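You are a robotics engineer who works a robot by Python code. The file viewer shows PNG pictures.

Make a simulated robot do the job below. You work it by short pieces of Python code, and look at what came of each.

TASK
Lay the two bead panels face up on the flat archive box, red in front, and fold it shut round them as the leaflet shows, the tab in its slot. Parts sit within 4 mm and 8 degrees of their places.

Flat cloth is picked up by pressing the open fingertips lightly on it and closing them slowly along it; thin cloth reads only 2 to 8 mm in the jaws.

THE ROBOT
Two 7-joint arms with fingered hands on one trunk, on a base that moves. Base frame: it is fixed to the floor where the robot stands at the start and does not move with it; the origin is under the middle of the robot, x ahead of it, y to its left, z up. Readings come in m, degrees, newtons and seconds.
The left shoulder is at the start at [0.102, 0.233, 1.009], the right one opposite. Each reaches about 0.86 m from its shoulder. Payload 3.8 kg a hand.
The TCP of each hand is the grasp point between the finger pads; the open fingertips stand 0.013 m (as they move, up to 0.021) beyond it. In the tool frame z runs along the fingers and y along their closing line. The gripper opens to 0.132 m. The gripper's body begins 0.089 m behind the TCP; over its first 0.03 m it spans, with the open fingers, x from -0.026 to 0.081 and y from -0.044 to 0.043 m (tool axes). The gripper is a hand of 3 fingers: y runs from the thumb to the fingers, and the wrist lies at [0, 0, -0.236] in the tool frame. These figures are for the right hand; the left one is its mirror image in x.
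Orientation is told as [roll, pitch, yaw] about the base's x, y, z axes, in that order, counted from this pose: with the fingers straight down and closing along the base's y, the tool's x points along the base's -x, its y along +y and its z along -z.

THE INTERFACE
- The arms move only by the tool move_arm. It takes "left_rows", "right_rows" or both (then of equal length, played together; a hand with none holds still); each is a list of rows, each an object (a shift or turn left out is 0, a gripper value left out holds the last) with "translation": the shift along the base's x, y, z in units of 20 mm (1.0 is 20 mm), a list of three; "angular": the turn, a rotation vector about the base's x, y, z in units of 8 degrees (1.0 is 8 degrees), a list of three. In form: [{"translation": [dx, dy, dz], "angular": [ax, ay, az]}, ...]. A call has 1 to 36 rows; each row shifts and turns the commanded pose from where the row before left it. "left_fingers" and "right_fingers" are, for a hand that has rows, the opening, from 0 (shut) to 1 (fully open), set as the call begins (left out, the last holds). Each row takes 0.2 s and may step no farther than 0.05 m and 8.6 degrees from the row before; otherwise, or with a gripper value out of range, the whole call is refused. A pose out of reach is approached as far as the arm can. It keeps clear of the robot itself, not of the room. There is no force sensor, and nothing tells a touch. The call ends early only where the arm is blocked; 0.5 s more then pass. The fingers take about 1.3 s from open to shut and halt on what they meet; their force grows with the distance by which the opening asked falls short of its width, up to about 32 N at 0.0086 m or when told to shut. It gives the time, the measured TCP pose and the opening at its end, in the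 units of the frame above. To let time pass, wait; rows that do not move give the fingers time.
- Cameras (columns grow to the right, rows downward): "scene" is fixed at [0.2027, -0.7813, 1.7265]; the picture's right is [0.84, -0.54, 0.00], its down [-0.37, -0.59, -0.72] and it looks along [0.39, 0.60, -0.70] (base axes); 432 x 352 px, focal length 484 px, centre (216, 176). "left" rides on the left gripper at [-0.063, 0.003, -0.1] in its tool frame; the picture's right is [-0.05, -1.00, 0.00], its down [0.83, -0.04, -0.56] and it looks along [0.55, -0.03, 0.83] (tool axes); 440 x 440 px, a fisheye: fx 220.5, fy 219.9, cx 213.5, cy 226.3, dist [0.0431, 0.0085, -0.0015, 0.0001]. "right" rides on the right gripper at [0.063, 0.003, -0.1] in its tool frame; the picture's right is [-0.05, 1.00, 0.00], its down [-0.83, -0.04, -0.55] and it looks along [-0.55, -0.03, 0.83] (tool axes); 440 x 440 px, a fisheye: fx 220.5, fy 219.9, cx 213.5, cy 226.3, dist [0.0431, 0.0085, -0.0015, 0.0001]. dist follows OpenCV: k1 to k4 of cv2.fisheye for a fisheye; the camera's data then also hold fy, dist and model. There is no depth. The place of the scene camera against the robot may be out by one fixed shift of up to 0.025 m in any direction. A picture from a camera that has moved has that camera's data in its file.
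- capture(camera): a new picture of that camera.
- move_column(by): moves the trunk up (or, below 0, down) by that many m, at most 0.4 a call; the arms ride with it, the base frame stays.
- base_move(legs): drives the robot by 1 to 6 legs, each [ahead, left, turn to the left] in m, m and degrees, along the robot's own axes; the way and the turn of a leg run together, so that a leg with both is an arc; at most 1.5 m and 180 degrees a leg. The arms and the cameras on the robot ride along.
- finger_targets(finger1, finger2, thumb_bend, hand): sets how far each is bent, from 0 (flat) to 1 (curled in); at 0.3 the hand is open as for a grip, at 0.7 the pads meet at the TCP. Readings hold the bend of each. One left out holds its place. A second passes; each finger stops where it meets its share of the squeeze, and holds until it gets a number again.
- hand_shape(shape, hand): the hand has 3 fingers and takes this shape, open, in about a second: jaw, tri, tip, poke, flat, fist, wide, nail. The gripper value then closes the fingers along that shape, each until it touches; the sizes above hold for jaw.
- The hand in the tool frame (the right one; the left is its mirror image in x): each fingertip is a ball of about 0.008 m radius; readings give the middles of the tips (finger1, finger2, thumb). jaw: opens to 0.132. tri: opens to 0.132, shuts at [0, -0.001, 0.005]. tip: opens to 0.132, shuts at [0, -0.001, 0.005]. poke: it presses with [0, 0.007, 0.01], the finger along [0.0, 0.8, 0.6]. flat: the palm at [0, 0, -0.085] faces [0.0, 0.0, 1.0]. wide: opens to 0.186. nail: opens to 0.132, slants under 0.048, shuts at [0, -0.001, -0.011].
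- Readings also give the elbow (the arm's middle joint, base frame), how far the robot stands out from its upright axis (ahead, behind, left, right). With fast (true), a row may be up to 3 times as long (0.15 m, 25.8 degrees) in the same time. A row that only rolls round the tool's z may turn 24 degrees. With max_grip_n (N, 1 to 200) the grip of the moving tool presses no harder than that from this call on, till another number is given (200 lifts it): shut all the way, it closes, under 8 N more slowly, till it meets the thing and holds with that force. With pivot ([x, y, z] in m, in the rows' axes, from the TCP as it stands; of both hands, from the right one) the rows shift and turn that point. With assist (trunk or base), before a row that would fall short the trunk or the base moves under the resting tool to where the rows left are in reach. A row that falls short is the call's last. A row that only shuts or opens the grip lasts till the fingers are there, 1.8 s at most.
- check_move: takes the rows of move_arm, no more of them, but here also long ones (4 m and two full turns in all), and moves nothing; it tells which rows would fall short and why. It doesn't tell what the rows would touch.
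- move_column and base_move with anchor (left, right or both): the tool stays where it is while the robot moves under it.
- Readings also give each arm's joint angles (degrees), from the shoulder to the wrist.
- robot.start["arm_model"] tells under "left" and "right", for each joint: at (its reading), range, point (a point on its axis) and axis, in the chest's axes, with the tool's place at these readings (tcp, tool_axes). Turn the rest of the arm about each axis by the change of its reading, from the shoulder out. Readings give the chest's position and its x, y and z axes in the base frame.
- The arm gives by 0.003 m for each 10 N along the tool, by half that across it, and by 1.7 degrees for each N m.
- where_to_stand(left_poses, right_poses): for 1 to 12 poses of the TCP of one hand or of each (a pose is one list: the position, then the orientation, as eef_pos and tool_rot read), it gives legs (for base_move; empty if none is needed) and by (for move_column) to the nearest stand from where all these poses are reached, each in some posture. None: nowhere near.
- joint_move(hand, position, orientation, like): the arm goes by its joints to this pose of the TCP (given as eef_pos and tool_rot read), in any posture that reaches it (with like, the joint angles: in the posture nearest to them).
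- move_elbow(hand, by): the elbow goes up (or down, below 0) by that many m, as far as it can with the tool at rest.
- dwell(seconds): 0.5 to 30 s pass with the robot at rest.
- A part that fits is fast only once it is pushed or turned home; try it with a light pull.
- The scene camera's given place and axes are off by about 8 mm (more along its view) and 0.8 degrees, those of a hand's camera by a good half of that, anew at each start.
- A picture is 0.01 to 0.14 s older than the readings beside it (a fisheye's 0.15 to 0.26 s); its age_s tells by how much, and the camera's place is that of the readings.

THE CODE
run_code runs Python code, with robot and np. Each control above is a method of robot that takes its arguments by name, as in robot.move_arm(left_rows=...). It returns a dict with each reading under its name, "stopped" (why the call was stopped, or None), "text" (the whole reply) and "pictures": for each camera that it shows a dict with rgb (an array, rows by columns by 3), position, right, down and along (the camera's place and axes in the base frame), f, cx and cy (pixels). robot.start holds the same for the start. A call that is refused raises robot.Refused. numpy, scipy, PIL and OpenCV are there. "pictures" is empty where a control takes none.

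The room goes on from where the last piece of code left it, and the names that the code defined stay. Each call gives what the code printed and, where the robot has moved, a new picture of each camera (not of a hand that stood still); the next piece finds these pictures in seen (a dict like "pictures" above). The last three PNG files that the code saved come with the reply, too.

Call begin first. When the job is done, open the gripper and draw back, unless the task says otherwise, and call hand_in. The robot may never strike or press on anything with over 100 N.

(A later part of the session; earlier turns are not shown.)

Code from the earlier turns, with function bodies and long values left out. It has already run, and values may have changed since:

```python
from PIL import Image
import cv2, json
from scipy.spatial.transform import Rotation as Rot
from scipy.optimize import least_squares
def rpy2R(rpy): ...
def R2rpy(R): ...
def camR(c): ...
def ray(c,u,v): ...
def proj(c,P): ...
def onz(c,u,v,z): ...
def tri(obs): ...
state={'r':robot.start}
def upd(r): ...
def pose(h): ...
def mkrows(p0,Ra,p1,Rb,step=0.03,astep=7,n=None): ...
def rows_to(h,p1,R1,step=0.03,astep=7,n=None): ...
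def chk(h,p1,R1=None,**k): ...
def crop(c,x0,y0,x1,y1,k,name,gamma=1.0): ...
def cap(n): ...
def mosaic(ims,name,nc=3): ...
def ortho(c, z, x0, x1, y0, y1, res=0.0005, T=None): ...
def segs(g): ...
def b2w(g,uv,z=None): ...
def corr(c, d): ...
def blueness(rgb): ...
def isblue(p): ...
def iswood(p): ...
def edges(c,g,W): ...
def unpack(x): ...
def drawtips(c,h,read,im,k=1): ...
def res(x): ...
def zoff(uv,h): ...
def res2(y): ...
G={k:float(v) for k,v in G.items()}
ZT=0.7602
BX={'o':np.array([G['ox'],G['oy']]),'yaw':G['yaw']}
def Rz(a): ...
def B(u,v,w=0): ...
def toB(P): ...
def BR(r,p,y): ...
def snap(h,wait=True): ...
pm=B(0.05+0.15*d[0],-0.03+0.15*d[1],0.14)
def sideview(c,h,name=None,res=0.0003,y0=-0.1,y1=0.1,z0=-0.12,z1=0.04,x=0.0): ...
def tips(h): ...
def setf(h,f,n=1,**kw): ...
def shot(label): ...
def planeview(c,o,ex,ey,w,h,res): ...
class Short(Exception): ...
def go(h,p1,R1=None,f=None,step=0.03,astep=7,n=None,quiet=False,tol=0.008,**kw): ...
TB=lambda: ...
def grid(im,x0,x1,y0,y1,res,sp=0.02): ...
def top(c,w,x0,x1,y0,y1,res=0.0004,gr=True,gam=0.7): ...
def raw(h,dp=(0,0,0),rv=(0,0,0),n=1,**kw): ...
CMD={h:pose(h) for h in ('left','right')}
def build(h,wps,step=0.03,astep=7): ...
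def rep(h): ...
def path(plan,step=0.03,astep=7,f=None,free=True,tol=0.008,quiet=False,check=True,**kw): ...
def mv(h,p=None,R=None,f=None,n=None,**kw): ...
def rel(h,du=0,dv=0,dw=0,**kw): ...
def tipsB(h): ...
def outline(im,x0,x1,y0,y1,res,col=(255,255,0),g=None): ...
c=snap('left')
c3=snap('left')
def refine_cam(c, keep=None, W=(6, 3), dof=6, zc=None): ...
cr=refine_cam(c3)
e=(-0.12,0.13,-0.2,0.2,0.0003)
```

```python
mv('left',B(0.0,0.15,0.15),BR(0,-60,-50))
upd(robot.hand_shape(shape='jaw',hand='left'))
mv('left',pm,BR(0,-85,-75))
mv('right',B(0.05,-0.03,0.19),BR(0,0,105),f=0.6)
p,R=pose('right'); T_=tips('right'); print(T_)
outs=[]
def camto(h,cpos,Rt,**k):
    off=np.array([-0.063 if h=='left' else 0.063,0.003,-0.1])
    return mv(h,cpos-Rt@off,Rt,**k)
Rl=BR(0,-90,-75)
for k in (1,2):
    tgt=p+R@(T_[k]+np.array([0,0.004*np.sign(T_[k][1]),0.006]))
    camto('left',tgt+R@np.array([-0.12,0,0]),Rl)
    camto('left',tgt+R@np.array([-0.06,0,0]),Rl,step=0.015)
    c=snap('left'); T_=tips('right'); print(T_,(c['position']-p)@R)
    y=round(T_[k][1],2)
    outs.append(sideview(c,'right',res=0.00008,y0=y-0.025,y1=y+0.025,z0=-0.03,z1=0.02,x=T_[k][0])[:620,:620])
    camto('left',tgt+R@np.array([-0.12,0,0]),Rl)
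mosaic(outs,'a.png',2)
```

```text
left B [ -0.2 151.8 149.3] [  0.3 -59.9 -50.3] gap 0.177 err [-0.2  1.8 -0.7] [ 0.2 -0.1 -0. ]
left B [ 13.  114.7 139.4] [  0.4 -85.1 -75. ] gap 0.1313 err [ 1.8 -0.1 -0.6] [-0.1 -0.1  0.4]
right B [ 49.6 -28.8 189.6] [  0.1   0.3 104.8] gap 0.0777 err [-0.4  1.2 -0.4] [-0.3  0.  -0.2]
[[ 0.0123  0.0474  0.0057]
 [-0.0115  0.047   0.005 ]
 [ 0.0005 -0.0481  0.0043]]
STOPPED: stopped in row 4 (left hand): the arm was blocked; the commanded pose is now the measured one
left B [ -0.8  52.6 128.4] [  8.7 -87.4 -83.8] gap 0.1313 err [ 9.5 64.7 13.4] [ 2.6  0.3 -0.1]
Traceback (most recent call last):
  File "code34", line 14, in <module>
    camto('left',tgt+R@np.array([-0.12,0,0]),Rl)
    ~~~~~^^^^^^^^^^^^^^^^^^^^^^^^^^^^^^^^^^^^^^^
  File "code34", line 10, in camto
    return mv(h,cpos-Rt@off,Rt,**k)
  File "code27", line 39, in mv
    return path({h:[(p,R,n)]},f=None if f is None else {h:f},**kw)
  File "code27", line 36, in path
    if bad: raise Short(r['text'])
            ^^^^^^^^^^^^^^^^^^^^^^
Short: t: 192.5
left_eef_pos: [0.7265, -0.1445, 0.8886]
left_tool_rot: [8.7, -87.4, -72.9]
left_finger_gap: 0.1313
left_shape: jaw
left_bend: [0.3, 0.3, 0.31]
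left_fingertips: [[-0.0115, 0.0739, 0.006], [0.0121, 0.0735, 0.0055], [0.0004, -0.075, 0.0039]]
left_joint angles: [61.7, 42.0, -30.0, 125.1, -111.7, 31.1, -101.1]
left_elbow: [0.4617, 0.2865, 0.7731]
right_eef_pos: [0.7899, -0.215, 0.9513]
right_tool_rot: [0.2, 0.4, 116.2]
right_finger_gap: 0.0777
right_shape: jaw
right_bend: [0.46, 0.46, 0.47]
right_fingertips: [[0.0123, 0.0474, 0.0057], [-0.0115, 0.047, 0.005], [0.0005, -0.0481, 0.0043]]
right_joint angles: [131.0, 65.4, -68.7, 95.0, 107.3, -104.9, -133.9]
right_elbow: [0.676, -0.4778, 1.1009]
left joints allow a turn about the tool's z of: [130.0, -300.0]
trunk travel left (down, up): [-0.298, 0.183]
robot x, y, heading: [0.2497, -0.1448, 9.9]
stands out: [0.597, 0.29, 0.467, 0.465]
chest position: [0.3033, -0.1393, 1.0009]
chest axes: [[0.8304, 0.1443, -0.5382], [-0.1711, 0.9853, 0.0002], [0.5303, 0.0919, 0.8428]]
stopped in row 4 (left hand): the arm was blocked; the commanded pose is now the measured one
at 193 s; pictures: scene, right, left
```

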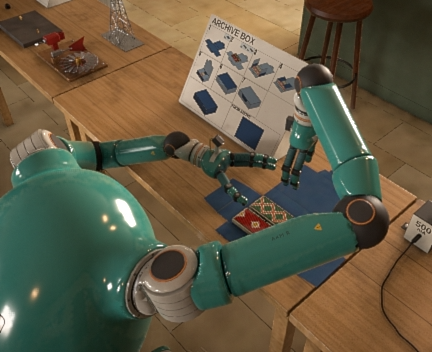

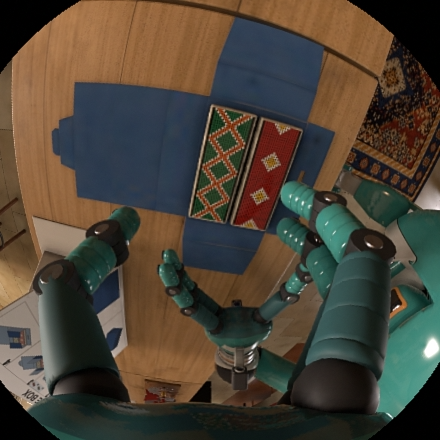

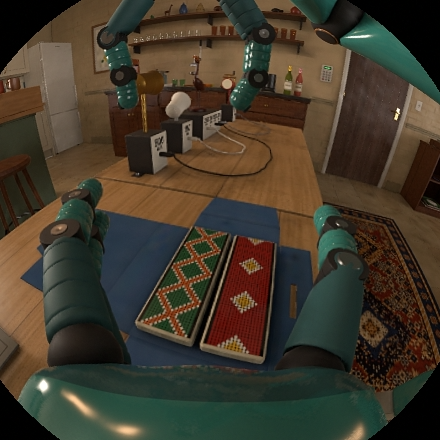

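```python
r=upd(robot.move_elbow(hand='left',by=0.15)); print(r['text'])
CMD['left']=pose('left')
def rep(h):
    p,R=pose(h); pc,Rc=CMD[h]
    print(h,'B',(toB(p)*1000).round(1),R2rpy(Rz(-BX['yaw'])@R).round(1),'gap',state['r'][h+'_finger_gap'],'err',((p-pc)@Rz(BX['yaw'])*1000).round(1),(Rot.from_matrix(R@Rc.T).as_rotvec(degrees=True)@Rz(BX['yaw'])).round(1),'elb',(toB(state['r'][h+'_elbow'])*1000).round(0))
```

```text
t: 193.9
left_eef_pos: [0.7271, -0.1431, 0.8885]
left_tool_rot: [6.3, -87.3, -70.7]
left_finger_gap: 0.1313
left_shape: jaw
left_bend: [0.3, 0.3, 0.31]
left_fingertips: [[-0.0115, 0.0739, 0.006], [0.0121, 0.0735, 0.0055], [0.0004, -0.075, 0.0039]]
left_joint angles: [80.6, 60.3, -56.3, 125.9, -150.9, 9.0, -49.1]
left_elbow: [0.499, 0.3392, 0.8882]
left hand out of reach, approached as far as the arm can: row 1
right_eef_pos: [0.7904, -0.2147, 0.9493]
right_tool_rot: [0.3, 0.4, 116.1]
right_finger_gap: 0.0777
right_shape: jaw
right_bend: [0.46, 0.46, 0.47]
right_fingertips: [[0.0123, 0.0474, 0.0057], [-0.0115, 0.047, 0.005], [0.0005, -0.0481, 0.0043]]
right_joint angles: [131.0, 65.4, -68.7, 95.0, 107.3, -104.9, -133.9]
right_elbow: [0.676, -0.4778, 1.1009]
trunk travel left (down, up): [-0.298, 0.183]
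robot x, y, heading: [0.2498, -0.1449, 9.8]
stands out: [0.598, 0.29, 0.506, 0.465]
chest position: [0.3034, -0.1393, 1.0]
chest axes: [[0.83, 0.144, -0.5389], [-0.1709, 0.9853, 0.0], [0.531, 0.092, 0.8424]]
at 194 s; pictures: scene
```

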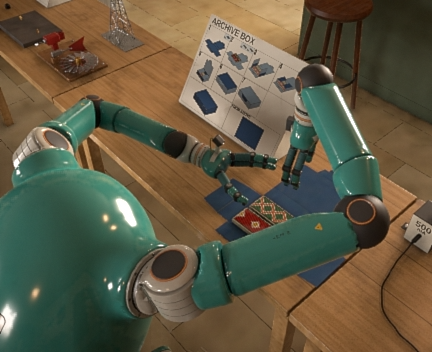

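```python
r=upd(robot.move_column(by=0.08)); CMD={h:pose(h) for h in CMD}; rep('left'); rep('right'); print(r['chest position'],r['chest axes'])
p,R=pose('right'); T_=tips('right')
outs=[]
for k in (1,2):
    tgt=p+R@(T_[k]+np.array([0,0.004*np.sign(T_[k][1]),0.006]))
    camto('left',tgt+R@np.array([-0.13,0,0]),Rl,step=0.02)
    assert state['r']['left_elbow'][2]>0.87
    camto('left',tgt+R@np.array([-0.065,0,0]),Rl,step=0.015)
    c=snap('left'); T_=tips('right'); print(T_,(c['position']-p)@R)
    y=round(T_[k][1],2)
    outs.append(sideview(c,'right',res=0.00008,y0=y-0.025,y1=y+0.025,z0=-0.03,z1=0.02,x=T_[k][0])[:620,:620])
    camto('left',tgt+R@np.array([-0.13,0,0]),Rl)
mosaic(outs,'a.png',2)
```

```text
left B [  0.4  53.2 207. ] [  5.1 -87.3 -80.3] gap 0.1313 err [0. 0. 0.] [0. 0. 0.] elb [-150.  567.  184.]
right B [ 49.7 -29.6 268.6] [  0.3   0.3 105.1] gap 0.0777 err [0. 0. 0.] [0. 0. 0.] elb [-106. -249.  375.]
[0.2893, -0.142, 1.0748] [[0.88, 0.1526, -0.4498], [-0.1709, 0.9853, 0.0], [0.4432, 0.0769, 0.8931]]
left B [-15.8  -4.4 196.1] [  69.7  -89.7 -144.7] gap 0.1313 err [-2.4 -0.6  2. ] [ 0.2 -0.2 -0. ] elb [-157.  503.  115.]
left B [  3.6 -66.6 195.1] [-152.8  -89.9   77.8] gap 0.1313 err [ 0.1 -0.1  0.6] [-0.1  0.  -0. ] elb [-137.  435.  112.]
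[[ 0.0123  0.0474  0.0057]
 [-0.0115  0.047   0.005 ]
 [ 0.0005 -0.0481  0.0043]] [-0.0861  0.0557  0.0096]
left B [-13.7  -4.2 195.2] [-131.2  -89.8   56.2] gap 0.1313 err [-0.3 -0.4  1.1] [-0.2  0.1 -0. ] elb [-155.  499.  115.]
left B [ 88.4  12.3 193.8] [-155.1  -89.8   79.9] gap 0.1313 err [-0.8  0.8 -0.5] [-0.2  0.  -0.2] elb [-88. 507. 261.]
left B [107.5 -50.6 194.6] [-141.7  -89.8   66.7] gap 0.1313 err [ 1.3  0.6 -0.1] [-0.2  0.1 -0. ] elb [-70. 450. 251.]
[[ 0.0123  0.0474  0.0057]
 [-0.0115  0.047   0.005 ]
 [ 0.0005 -0.0481  0.0043]] [-0.0754 -0.049   0.0095]
left B [ 87.7  12.1 192.3] [  55.8  -89.6 -130.6] gap 0.1313 err [-1.5  0.6 -2. ] [ 0.3 -0.3  0.2] elb [-91. 507. 258.]
at 204 s; pictures: scene, right, left, a.png
```

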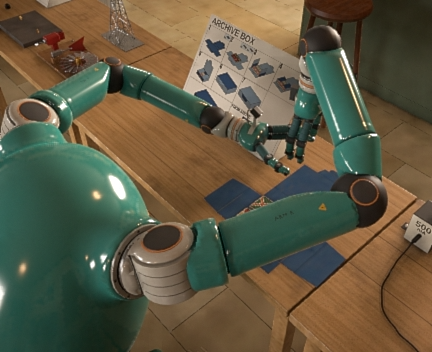

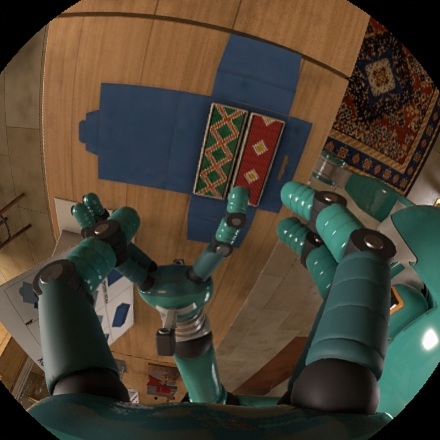

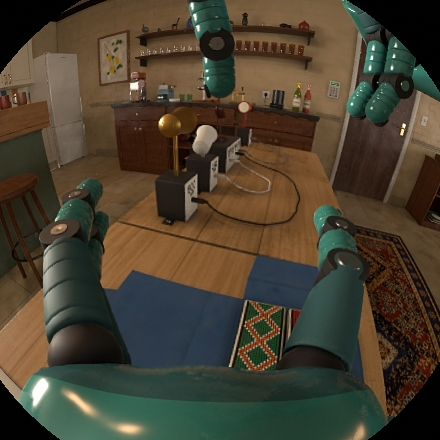

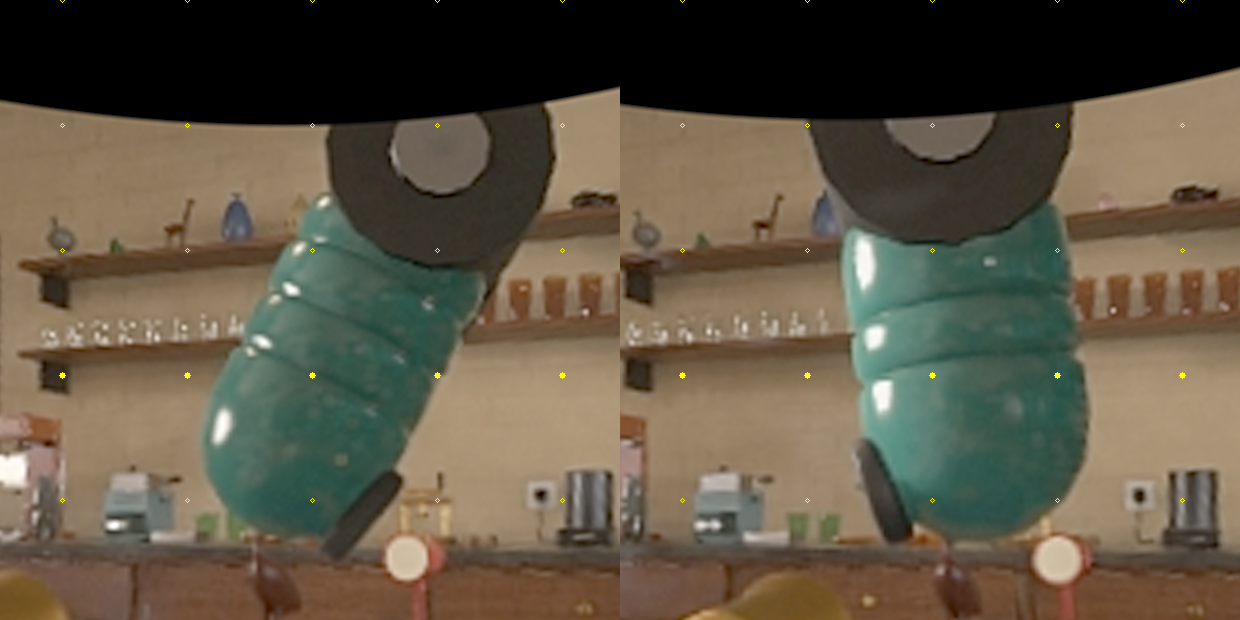

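```python
mv('left',B(0.05,0.14,0.19),BR(0,-60,-60))
mv('left',B(0.02,0.2,0.16),BR(-43,0,0),f=0.6)
mv('right',B(0.0,-0.02,0.10),BR(0,0,90),f=1.0)
print(state['r']['text'])
```

```text
left B [ 51.8 140.2 188.6] [ -0.4 -59.9 -59.4] gap 0.1313 err [ 1.8  0.2 -1.4] [-0.   0.2  0.2] elb [-149.  600.  288.]
left B [ 20.8 201.9 159.1] [-43.    0.    0.1] gap 0.0788 err [ 0.8  1.9 -0.9] [-0.  -0.   0.1] elb [-153.  605.  302.]
right B [ -1.6 -20.  100.4] [-0.3  0.2 89.9] gap 0.1319 err [-1.6 -0.   0.4] [-0.2 -0.3 -0.1] elb [-129. -292.  335.]
t: 210.0
left_eef_pos: [0.7194, 0.006, 0.9196]
left_tool_rot: [-42.9, -0.3, 11.0]
left_finger_gap: 0.0789
left_shape: jaw
left_bend: [0.46, 0.46, 0.46]
left_fingertips: [[-0.0124, 0.0471, 0.0049], [0.0118, 0.0471, 0.0051], [-0.0011, -0.0474, 0.0044]]
left_joint angles: [88.6, 71.5, -52.4, 110.6, -68.0, 59.4, -35.3]
left_elbow: [0.4704, 0.367, 1.063]
right_eef_pos: [0.7395, -0.216, 0.8606]
right_tool_rot: [-0.3, 0.2, 100.8]
right_finger_gap: 0.1319
right_shape: jaw
right_bend: [0.3, 0.3, 0.28]
right_fingertips: [[0.0123, 0.0735, 0.0061], [-0.0119, 0.0739, 0.0054], [-0.0002, -0.075, 0.0045]]
right_joint angles: [103.9, 64.4, -69.2, 112.4, 92.1, -89.7, -109.3]
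right_elbow: [0.666, -0.507, 1.0952]
right joints allow a turn about the tool's z of: [280.0, -60.0]
trunk travel left (down, up): [-0.378, 0.103]
robot x, y, heading: [0.2499, -0.1449, 9.8]
stands out: [0.575, 0.28, 0.54, 0.486]
chest position: [0.2875, -0.1413, 1.0785]
chest axes: [[0.8834, 0.1532, -0.443], [-0.1709, 0.9853, 0.0], [0.4364, 0.0757, 0.8965]]
at 210 s; pictures: scene, right, left
```

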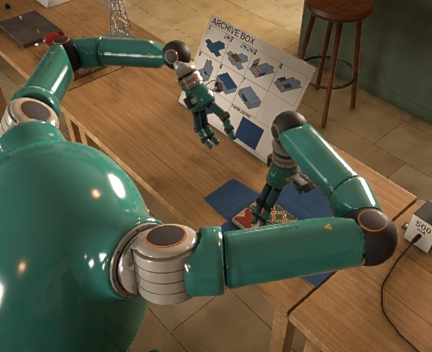

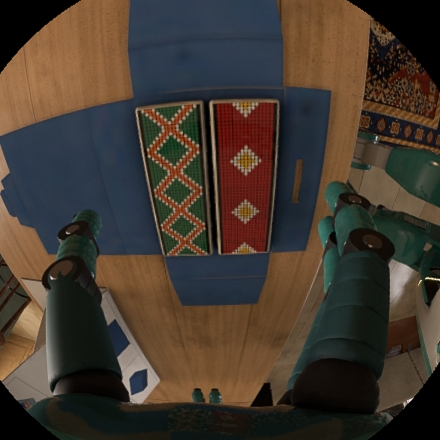

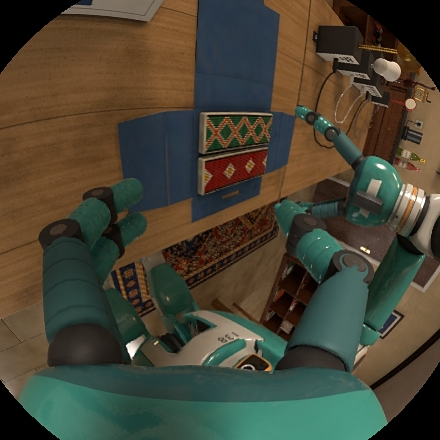

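```python
mv('right',B(0.0,-0.02,0.04),BR(0,0,90))
mv('right',B(0.0,-0.02,0.02),BR(0,0,90),step=0.01)
print(tipsB('right')*1000)
def probe(h,dw,n,dirn=None):
    for i in range(n):
        dd=np.array([0,0,dw]) if dirn is None else np.array(dirn)
        rel(h,*dd,free=False,quiet=True,check=False)
        p,R=pose(h); print('cmd',(toB(CMD[h][0])*1000).round(1),'err',((p-CMD[h][0])@Rz(BX['yaw'])*1000).round(1),(Rot.from_matrix(R@CMD[h][1].T).as_rotvec(degrees=True)@Rz(BX['yaw'])).round(1),'tips',(tips(h)[:,1:]*1000).round(1).tolist(),state['r'][h+'_bend'])
probe('right',-0.001,8)
```

```text
right B [ -0.9 -19.1  39.3] [-0.2  0.  90. ] gap 0.1319 err [-0.9  0.9 -0.7] [-0.  -0.2 -0. ] elb [-128. -289.  306.]
right B [  1.4 -21.1  20.6] [-0.2  0.  90. ] gap 0.1319 err [ 1.4 -1.1  0.6] [-0.  -0.2 -0. ] elb [-126. -288.  295.]
[[-72.1297 -33.4001  14.2435]
 [-72.5287  -9.2001  14.9421]
 [ 76.3656 -20.9209  16.3618]]
cmd [  0.5 -20.4  19.2] err [ 1.  -0.2  1.2] [ 0.1 -0.1 -0. ] tips [[73.5, 6.1], [73.9, 5.4], [-75.0, 4.5]] [0.3, 0.3, 0.28]
cmd [  0.5 -20.4  18.2] err [-0.8  1.6  2.1] [ 0.1  0.2 -0. ] tips [[73.5, 6.1], [73.9, 5.4], [-75.0, 4.5]] [0.3, 0.3, 0.28]
cmd [  0.5 -20.4  17.2] err [-0.5 -0.   2.3] [ 0.1  0.2 -0. ] tips [[73.5, 6.1], [73.9, 5.4], [-75.0, 4.5]] [0.3, 0.3, 0.28]
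cmd [  0.5 -20.4  16.2] err [0.1 0.1 1. ] [ 0.1  0.2 -0. ] tips [[73.5, 6.1], [73.9, 5.4], [-75.0, 4.5]] [0.3, 0.3, 0.28]
cmd [  0.5 -20.4  15.2] err [ 0.8 -0.4  1.4] [ 0.1  0.2 -0. ] tips [[73.5, 6.1], [73.9, 5.4], [-75.0, 4.5]] [0.3, 0.3, 0.28]
cmd [  0.5 -20.4  14.2] err [-0.5  0.2  0.5] [ 0.1  0.2 -0. ] tips [[73.5, 6.1], [73.9, 5.4], [-75.0, 4.5]] [0.3, 0.3, 0.28]
cmd [  0.5 -20.4  13.2] err [0.5 0.3 2.4] [ 0.1  0.1 -0. ] tips [[73.5, 6.1], [73.9, 5.4], [-75.0, 4.5]] [0.3, 0.3, 0.28]
cmd [  0.5 -20.4  12.2] err [-0.1  0.3  1.9] [ 0.1  0.3 -0. ] tips [[73.5, 6.1], [73.9, 5.4], [-75.2, 3.4]] [0.3, 0.29, 0.31]
at 216 s; pictures: scene, right
```

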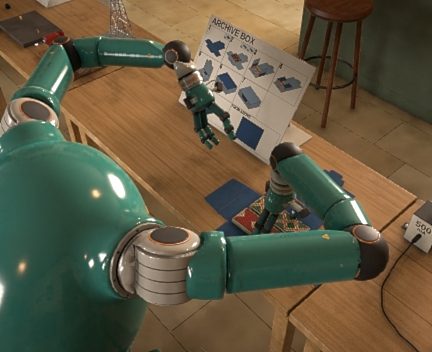

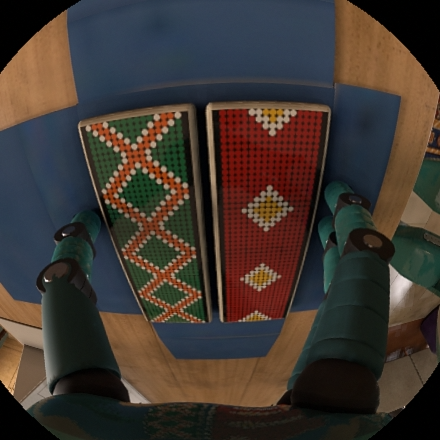

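```python
probe('right',-0.001,2)
def ballpose(Pb,R,tip): return Pb-R@np.asarray(tip)
FT=np.array([0,0.0472,0.005])
RL=BR(-43,0,0)
mv('left',ballpose(B(0,0.215,0.05),RL,FT),RL)
mv('left',ballpose(B(0,0.212,0.013),RL,FT),RL,step=0.012)
print(tipsB('left')*1000)
probe('left',-0.001,7)
print(tipsB('left')*1000)
c=snap('left'); cr_=snap('right',False)
crop(c,0,120,220,300,5,'a.png',0.7); crop(cr_,140,310,300,410,7,'b.png',0.7)
```

```text
cmd [  0.5 -20.4  11.2] err [-0.2  0.4  2.4] [ 0.1  0.1 -0. ] tips [[73.9, 4.7], [73.9, 5.4], [-75.4, 3.8]] [0.3, 0.3, 0.29]
cmd [  0.5 -20.4  10.2] err [-0.   0.4  3.5] [ 0.1  0.2 -0. ] tips [[73.9, 4.7], [73.9, 5.4], [-75.4, 3.8]] [0.29, 0.3, 0.3]
left B [ -0.3 182.2  85.2] [-42.9  -0.3   0.1] gap 0.0789 err [-0.3 -1.7 -0.6] [ 0.1 -0.3  0.1] elb [-153.  599.  264.]
left B [  0.6 180.9  49.6] [-42.9  -0.3   0.1] gap 0.0789 err [ 0.6 -0.   0.8] [ 0.1 -0.3  0.1] elb [-156.  597.  252.]
[[ 13.0973 212.076   14.014 ]
 [-11.1013 211.901   13.7408]
 [  1.5693 143.1725  78.6483]]
cmd [  0.2 180.9  48.1] err [-0.5  1.2  0.7] [ 0.1 -0.2  0.1] tips [[47.1, 4.9], [47.1, 5.1], [-47.4, 4.4]] [0.46, 0.46, 0.46]
cmd [  0.2 180.9  47.1] err [-0.9 -0.8  0.3] [ 0.1 -0.2  0.1] tips [[47.1, 4.9], [47.1, 5.1], [-47.4, 4.4]] [0.46, 0.46, 0.46]
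cmd [  0.2 180.9  46.1] err [-0.3 -0.7  0.3] [ 0.1 -0.2  0.1] tips [[47.1, 4.9], [47.1, 5.1], [-47.4, 4.4]] [0.46, 0.46, 0.46]
cmd [  0.2 180.9  45.1] err [-0.3 -0.6  1.2] [ 0.1 -0.2  0.1] tips [[47.1, 4.9], [47.1, 5.1], [-47.4, 4.4]] [0.46, 0.46, 0.46]
cmd [  0.2 180.9  44.1] err [-0.5  0.6  1.1] [ 0.1 -0.2  0.1] tips [[47.1, 4.9], [47.1, 5.1], [-47.4, 4.4]] [0.46, 0.46, 0.46]
cmd [  0.2 180.9  43.1] err [-1.2  0.3  2. ] [ 0.1 -0.2  0.1] tips [[47.1, 4.9], [47.1, 5.1], [-47.4, 4.4]] [0.46, 0.46, 0.46]
cmd [  0.2 180.9  42.1] err [1.1 0.9 2. ] [ 0.1 -0.2  0.1] tips [[47.1, 4.9], [47.1, 5.1], [-47.4, 4.4]] [0.46, 0.46, 0.46]
[[ 13.8757 212.9444   8.514 ]
 [-10.3229 212.7694   8.2408]
 [  2.3477 144.0409  73.1483]]
at 224 s; pictures: scene, left, a.png, b.png
```

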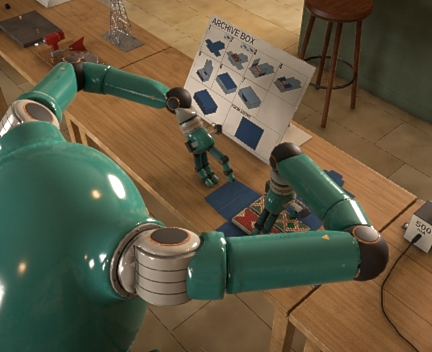

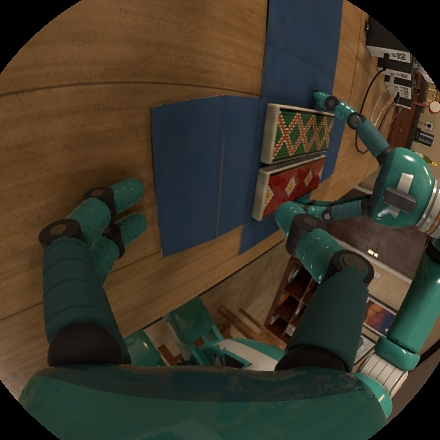

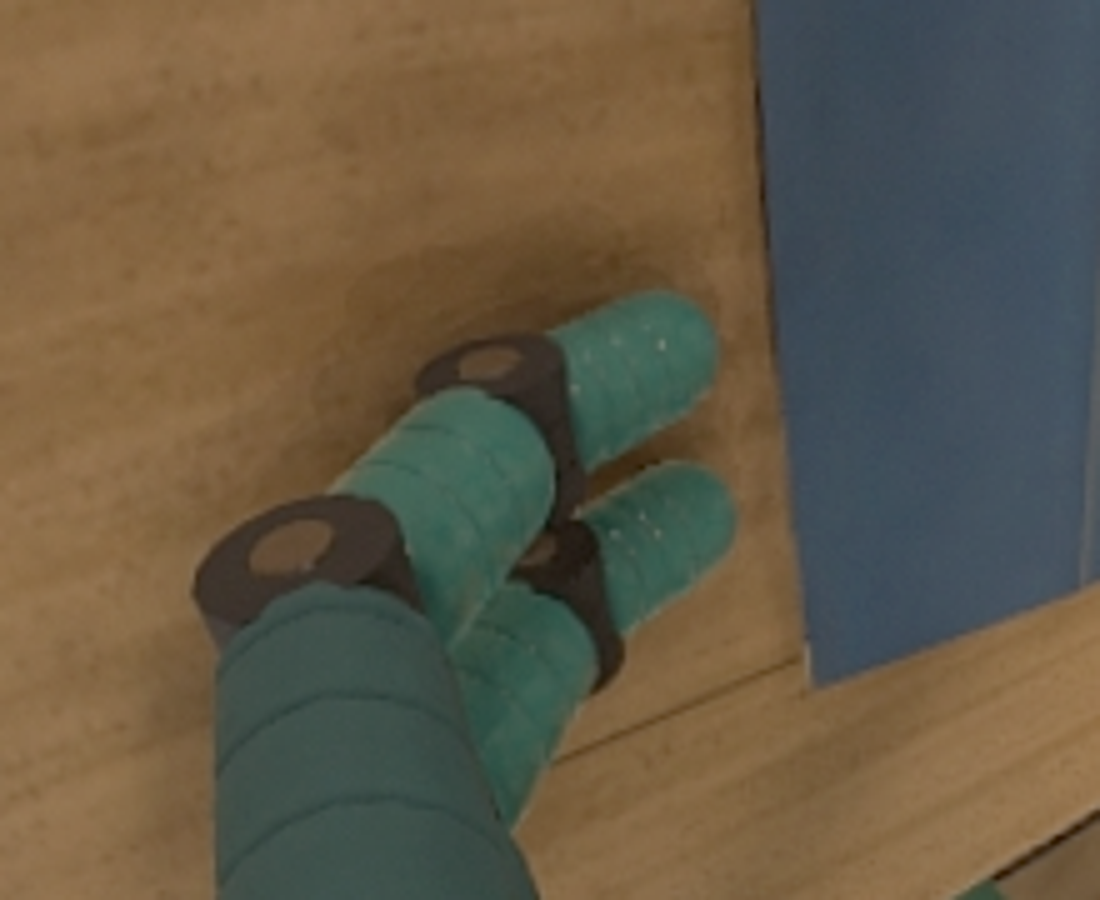

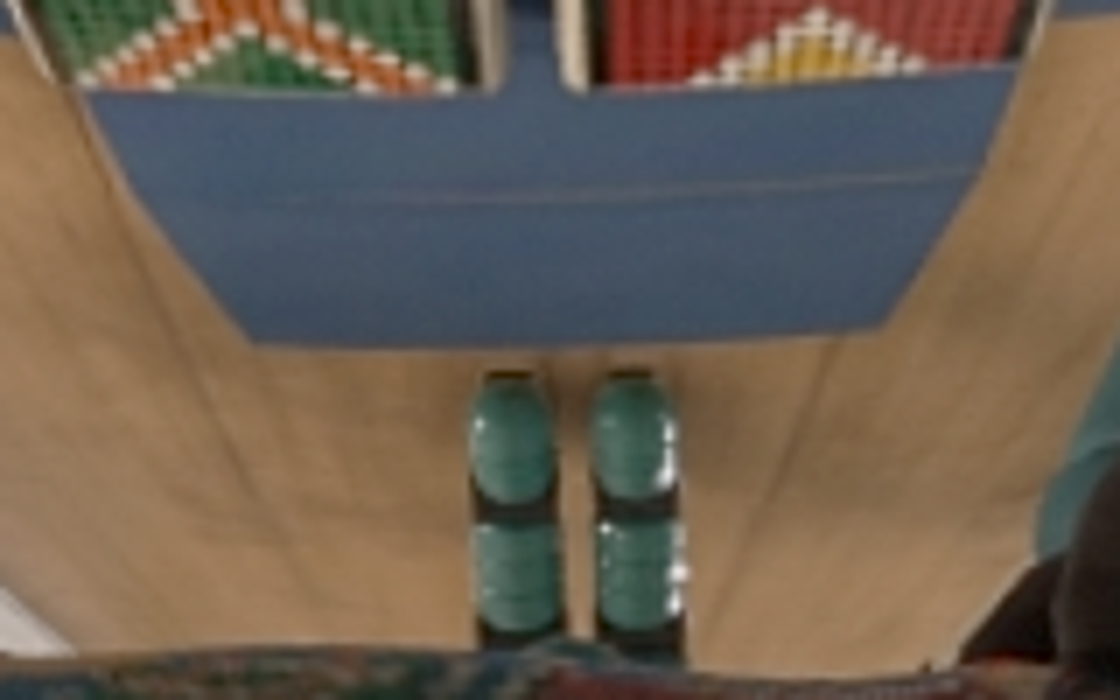

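```python
def cr(c,x0,y0,x1,y1,k,gam=0.7,flip=False):
    im=c['rgb'][y0:y1,x0:x1]; im=(255*(im/255.)**gam).astype(np.uint8)
    if flip: im=im[::-1,::-1]
    return cv2.resize(im,None,fx=k,fy=k,interpolation=cv2.INTER_CUBIC)
A_=[];B_=[]
probe('left',0,2,(0,-0.005,0))
for i in range(4):
    probe('left',0,1,(0,-0.002,0))
    c=snap('left'); c2=snap('right',False); print(tipsB('left')[:2].mean(0)*1000)
    A_.append(cr(c,90,90,240,270,3)); B_.append(cr(c2,160,330,280,390,5,flip=True))
mosaic(A_,'a.png',4); mosaic(B_,'b.png',2)
```

```text
cmd [  0.2 175.9  42.1] err [-1.7  0.5  1. ] [ 0.1 -0.2  0.1] tips [[47.1, 4.9], [47.1, 5.1], [-47.4, 4.4]] [0.46, 0.46, 0.46]
cmd [  0.2 170.9  42.1] err [-0.9  0.3  2.1] [ 0.1 -0.1 -0. ] tips [[47.1, 4.9], [47.1, 5.1], [-48.9, 3.9]] [0.46, 0.46, 0.46]
cmd [  0.2 168.9  42.1] err [-0.7  0.5  1. ] [-0.   0.2  0.1] tips [[47.1, 4.9], [47.1, 5.1], [-48.9, 3.9]] [0.46, 0.46, 0.46]
[ -0.3664 200.3272   7.3206]
cmd [  0.2 166.9  42.1] err [-1.2 -0.2  1. ] [-0.   0.2  0.1] tips [[47.4, 3.8], [47.1, 5.1], [-48.9, 3.9]] [0.46, 0.46, 0.46]
[ -0.5511 197.246    7.7075]
cmd [  0.2 164.9  42.1] err [-0.4  0.5  2.4] [ 0.2  0.  -0.1] tips [[48.0, 5.0], [48.3, 4.7], [-47.7, 3.6]] [0.46, 0.46, 0.46]
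[ -0.7212 197.3667   8.2251]
cmd [  0.2 162.9  42.1] err [-1.9  1.6  2.2] [0.4 0.  0.1] tips [[48.0, 5.0], [48.3, 4.7], [-47.7, 3.6]] [0.46, 0.46, 0.46]
[ -1.7783 197.1614   7.7379]
at 230 s; pictures: scene, left, a.png, b.png
```

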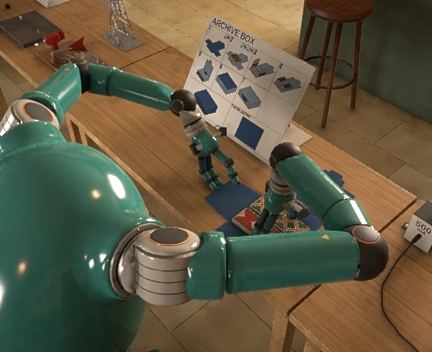

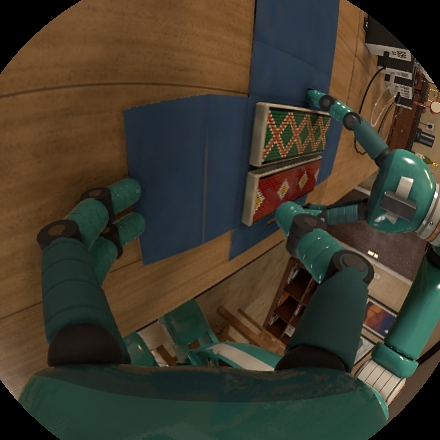

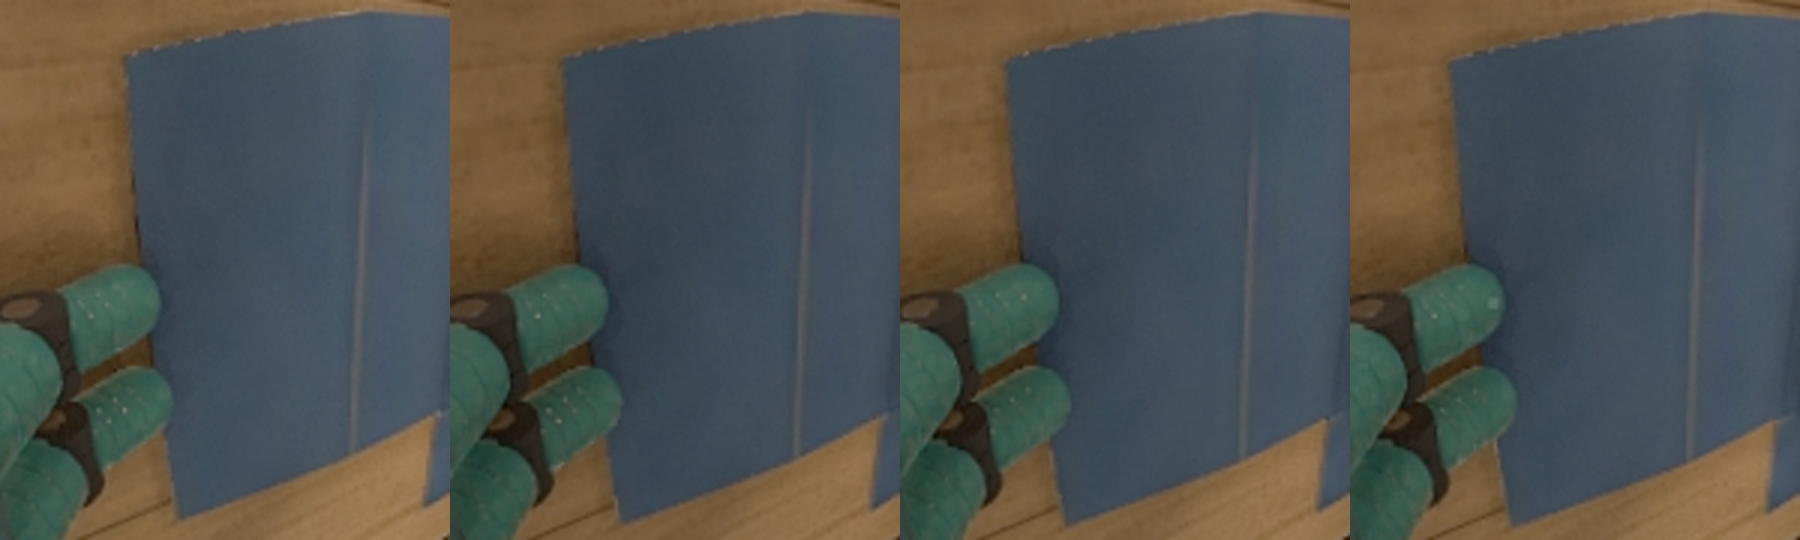

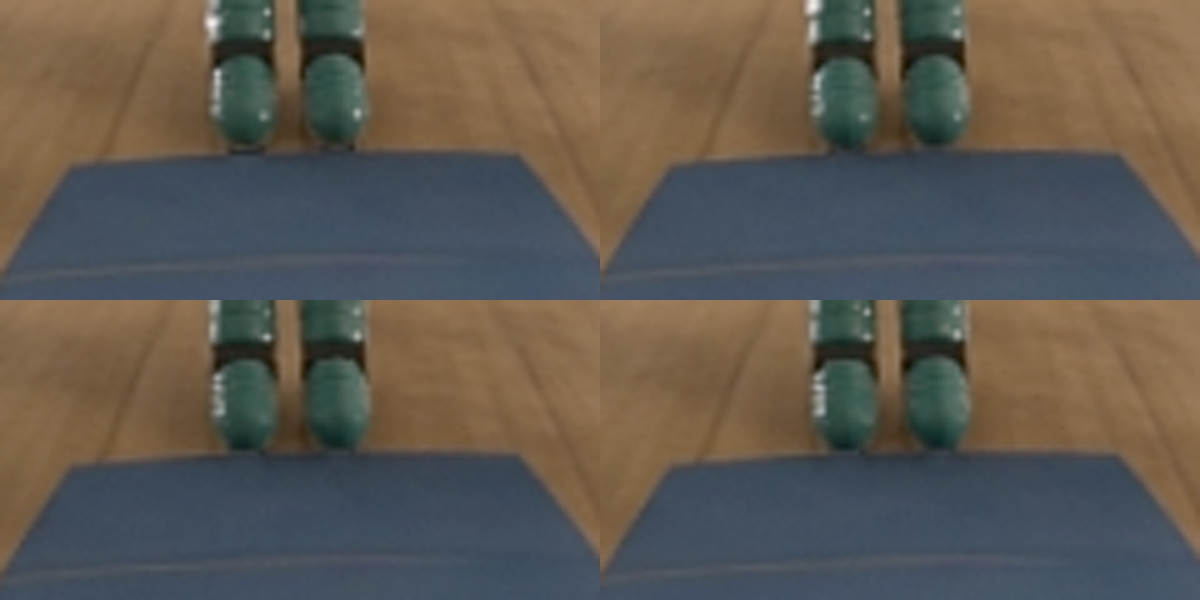

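```python
A_=[];B_=[]
for dv,dw in [(0,0.003),(0,0.003),(-0.0003,0.003),(-0.0005,0.004)]:
    probe('left',0,1,(0,dv,dw))
    c=snap('left'); c2=snap('right',False); print(tipsB('left')[:2].mean(0)*1000)
    A_.append(cr(c,90,90,240,270,3)); B_.append(cr(c2,160,330,280,390,5,flip=True))
mosaic(A_,'a.png',4); mosaic(B_,'b.png',2)
```

```text
cmd [  0.2 162.9  45.1] err [-0.4  0.5 -0.5] [ 0.3  0.1 -0. ] tips [[49.4, 4.8], [49.4, 4.9], [-47.7, 3.6]] [0.45, 0.45, 0.46]
[ -0.4617 194.6509   8.9434]
cmd [  0.2 162.9  48.1] err [-1.5  1.5  0.6] [ 0.1  0.1 -0. ] tips [[47.0, 5.4], [47.0, 4.6], [-49.3, 4.1]] [0.46, 0.46, 0.46]
[ -1.5995 195.3685  13.2434]
cmd [  0.2 162.6  51.1] err [-0.1  1.1  1. ] [ 0.1  0.1 -0. ] tips [[47.0, 5.4], [47.0, 4.6], [-49.3, 4.1]] [0.46, 0.46, 0.46]
[  0.0976 194.4273  16.0384]
cmd [  0.2 162.1  55.1] err [ 0.3  1.7 -0. ] [ 0.2  0.2 -0. ] tips [[46.0, 4.4], [48.0, 5.5], [-49.3, 4.1]] [0.47, 0.46, 0.46]
[  0.0813 194.6723  18.9551]
at 234 s; pictures: scene, left, a.png, b.png
```

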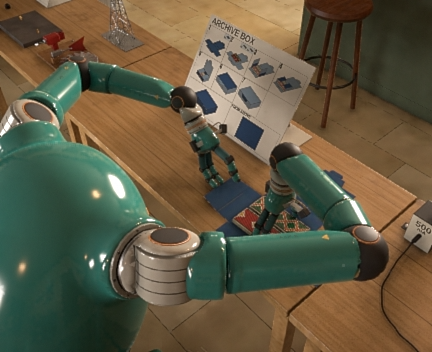

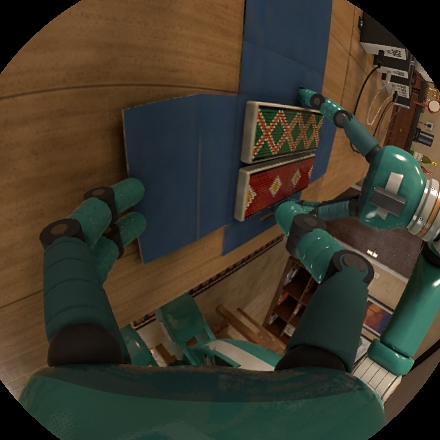

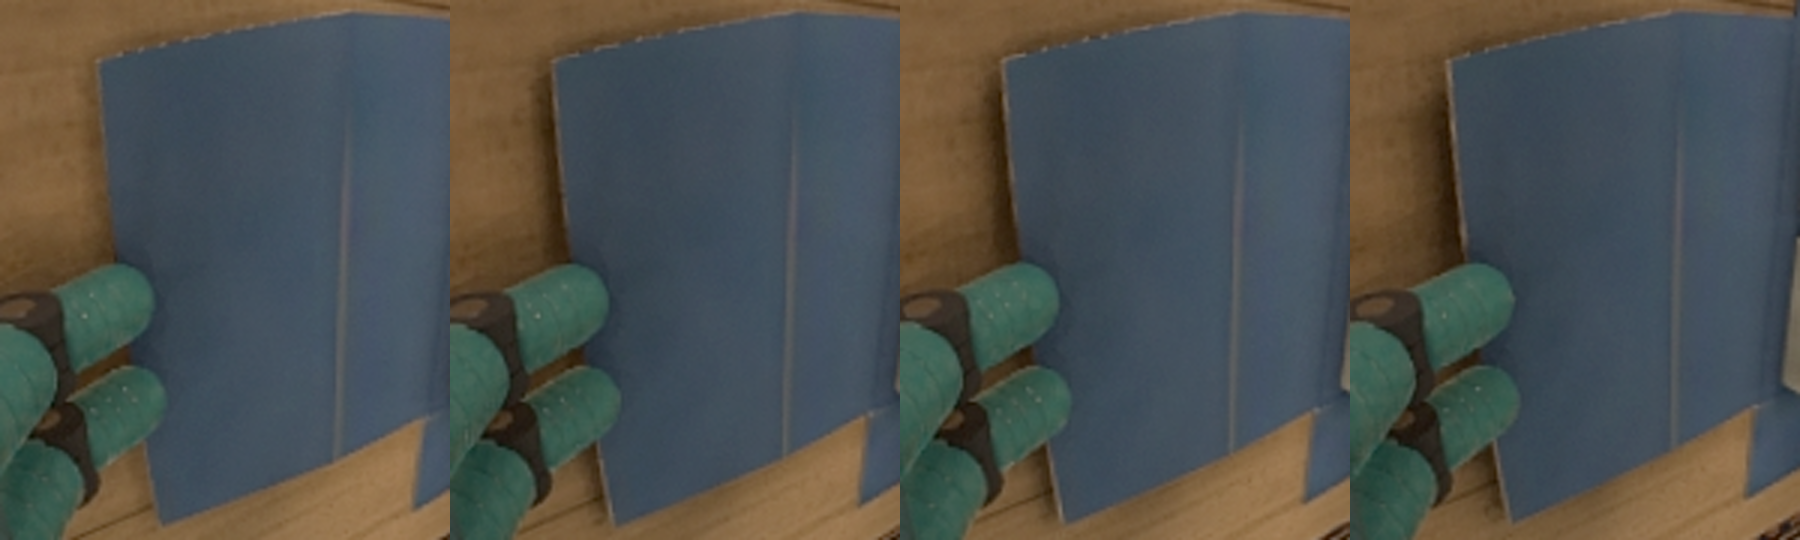

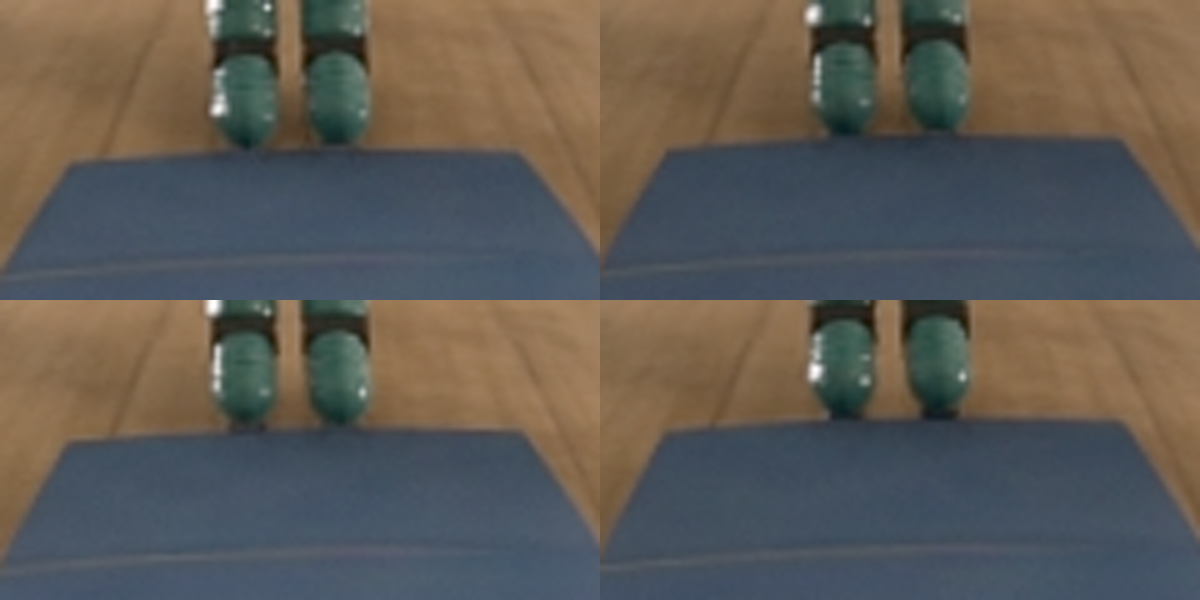

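```python
def sidepts(s,a1,a2):
    # s=+1 left,-1 right; wall angle a1, flap crease angle a2 (deg) -> points in box frame
    h=np.array([0.0885,0.001]); k=h+0.043*np.array([np.cos(np.radians(a1)),np.sin(np.radians(a1))]); t=k+0.0608*np.array([np.cos(np.radians(a1+a2)),np.sin(np.radians(a1+a2))])
    return np.array([[-0.0643,s*h[0],h[1]],[-0.0643,s*k[0],k[1]],[-0.0564,s*t[0],t[1]],[0.0564,s*t[0],t[1]],[0.0643,s*k[0],k[1]],[0.0643,s*h[0],h[1]]])
def backpts(a):
    # a: back wall, lid, tongue, tab crease angles
    p=np.array([0.066,0.001]); ps=[p]; ang=0
    for Ln,ai in zip((0.0472,0.1355,0.0264,0.014),a):
        ang+=ai; p=p+Ln*np.array([np.cos(np.radians(ang)),np.sin(np.radians(ang))]); ps.append(p)
    return ps
def model(aL=(0,0),aR=(0,0),aF=0,aB=(0,0,0,0),panels=True):
    Ls=[]
    for s,a in ((1,aL),(-1,aR)):
        q=sidepts(s,*a); Ls+=[q[[0,1,2,3,4,5,0]],q[[1,4]]]
    cf,sf=np.cos(np.radians(aF)),np.sin(np.radians(aF)); F=lambda d,v:[-0.0648-d*cf,v,0.001+d*sf]
    Ls+=[np.array([F(0,0.089),F(0.0447,0.089),F(0.0447,-0.089),F(0,-0.089),F(0,0.089)]),np.array([F(0.0163,0.0234),F(0.0236,0.0234),F(0.0236,-0.0234),F(0.0163,-0.0234),F(0.0163,0.0234)])]
    ps=backpts(aB)
    for i,(w0,w1) in enumerate([(0.0885,0.0885),(0.0885,0.0885),(0.0423,0.0343),(0.0206,0.018)]):
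        a,b=ps[i],ps[i+1]; Ls.append(np.array([[a[0],w0,a[1]],[b[0],w1,b[1]],[b[0],-w1,b[1]],[a[0],-w0,a[1]],[a[0],w0,a[1]]]))
    if panels:
        for u in (0.0318,-0.031): Ls.append(np.array([[u+du*0.0275,dv*0.0785,0.0135] for du,dv in ((1,1),(1,-1),(-1,-1),(-1,1),(1,1))]))
    return Ls
def fromB(Q): return np.r_[BX['o'],ZT]+np.asarray(Q)@Rz(BX['yaw']).T
def overlay(c,Ls,k=3,box=None,gam=0.7,flip=False,sp=0.004):
    im=cv2.resize((255*(c['rgb']/255.)**gam).astype(np.uint8),None,fx=k,fy=k,interpolation=cv2.INTER_CUBIC)
    for l in Ls:
        for p,q in zip(l[:-1],l[1:]):
            n=max(2,int(np.linalg.norm(q-p)/sp)+1)
            for uv in proj(c,fromB(p+np.linspace(0,1,n)[:,None]*(q-p))): cv2.circle(im,(int(round((uv[0]+0.5)*k-0.5)),int(round((uv[1]+0.5)*k-0.5))),1,(255,255,0),-1)
    if box: im=im[box[1]*k:box[3]*k,box[0]*k:box[2]*k]
    return im[::-1,::-1] if flip else im
def save(im,n): Image.fromarray(np.ascontiguousarray(im)).save(n)
M=model(aL=(4,2))
save(overlay(c,M,5,(90,60,350,290)),'a.png'); save(overlay(c2,M,4,(40,60,400,400),flip=True),'b.png')
```

```text
at 234 s; pictures: a.png, b.png
```

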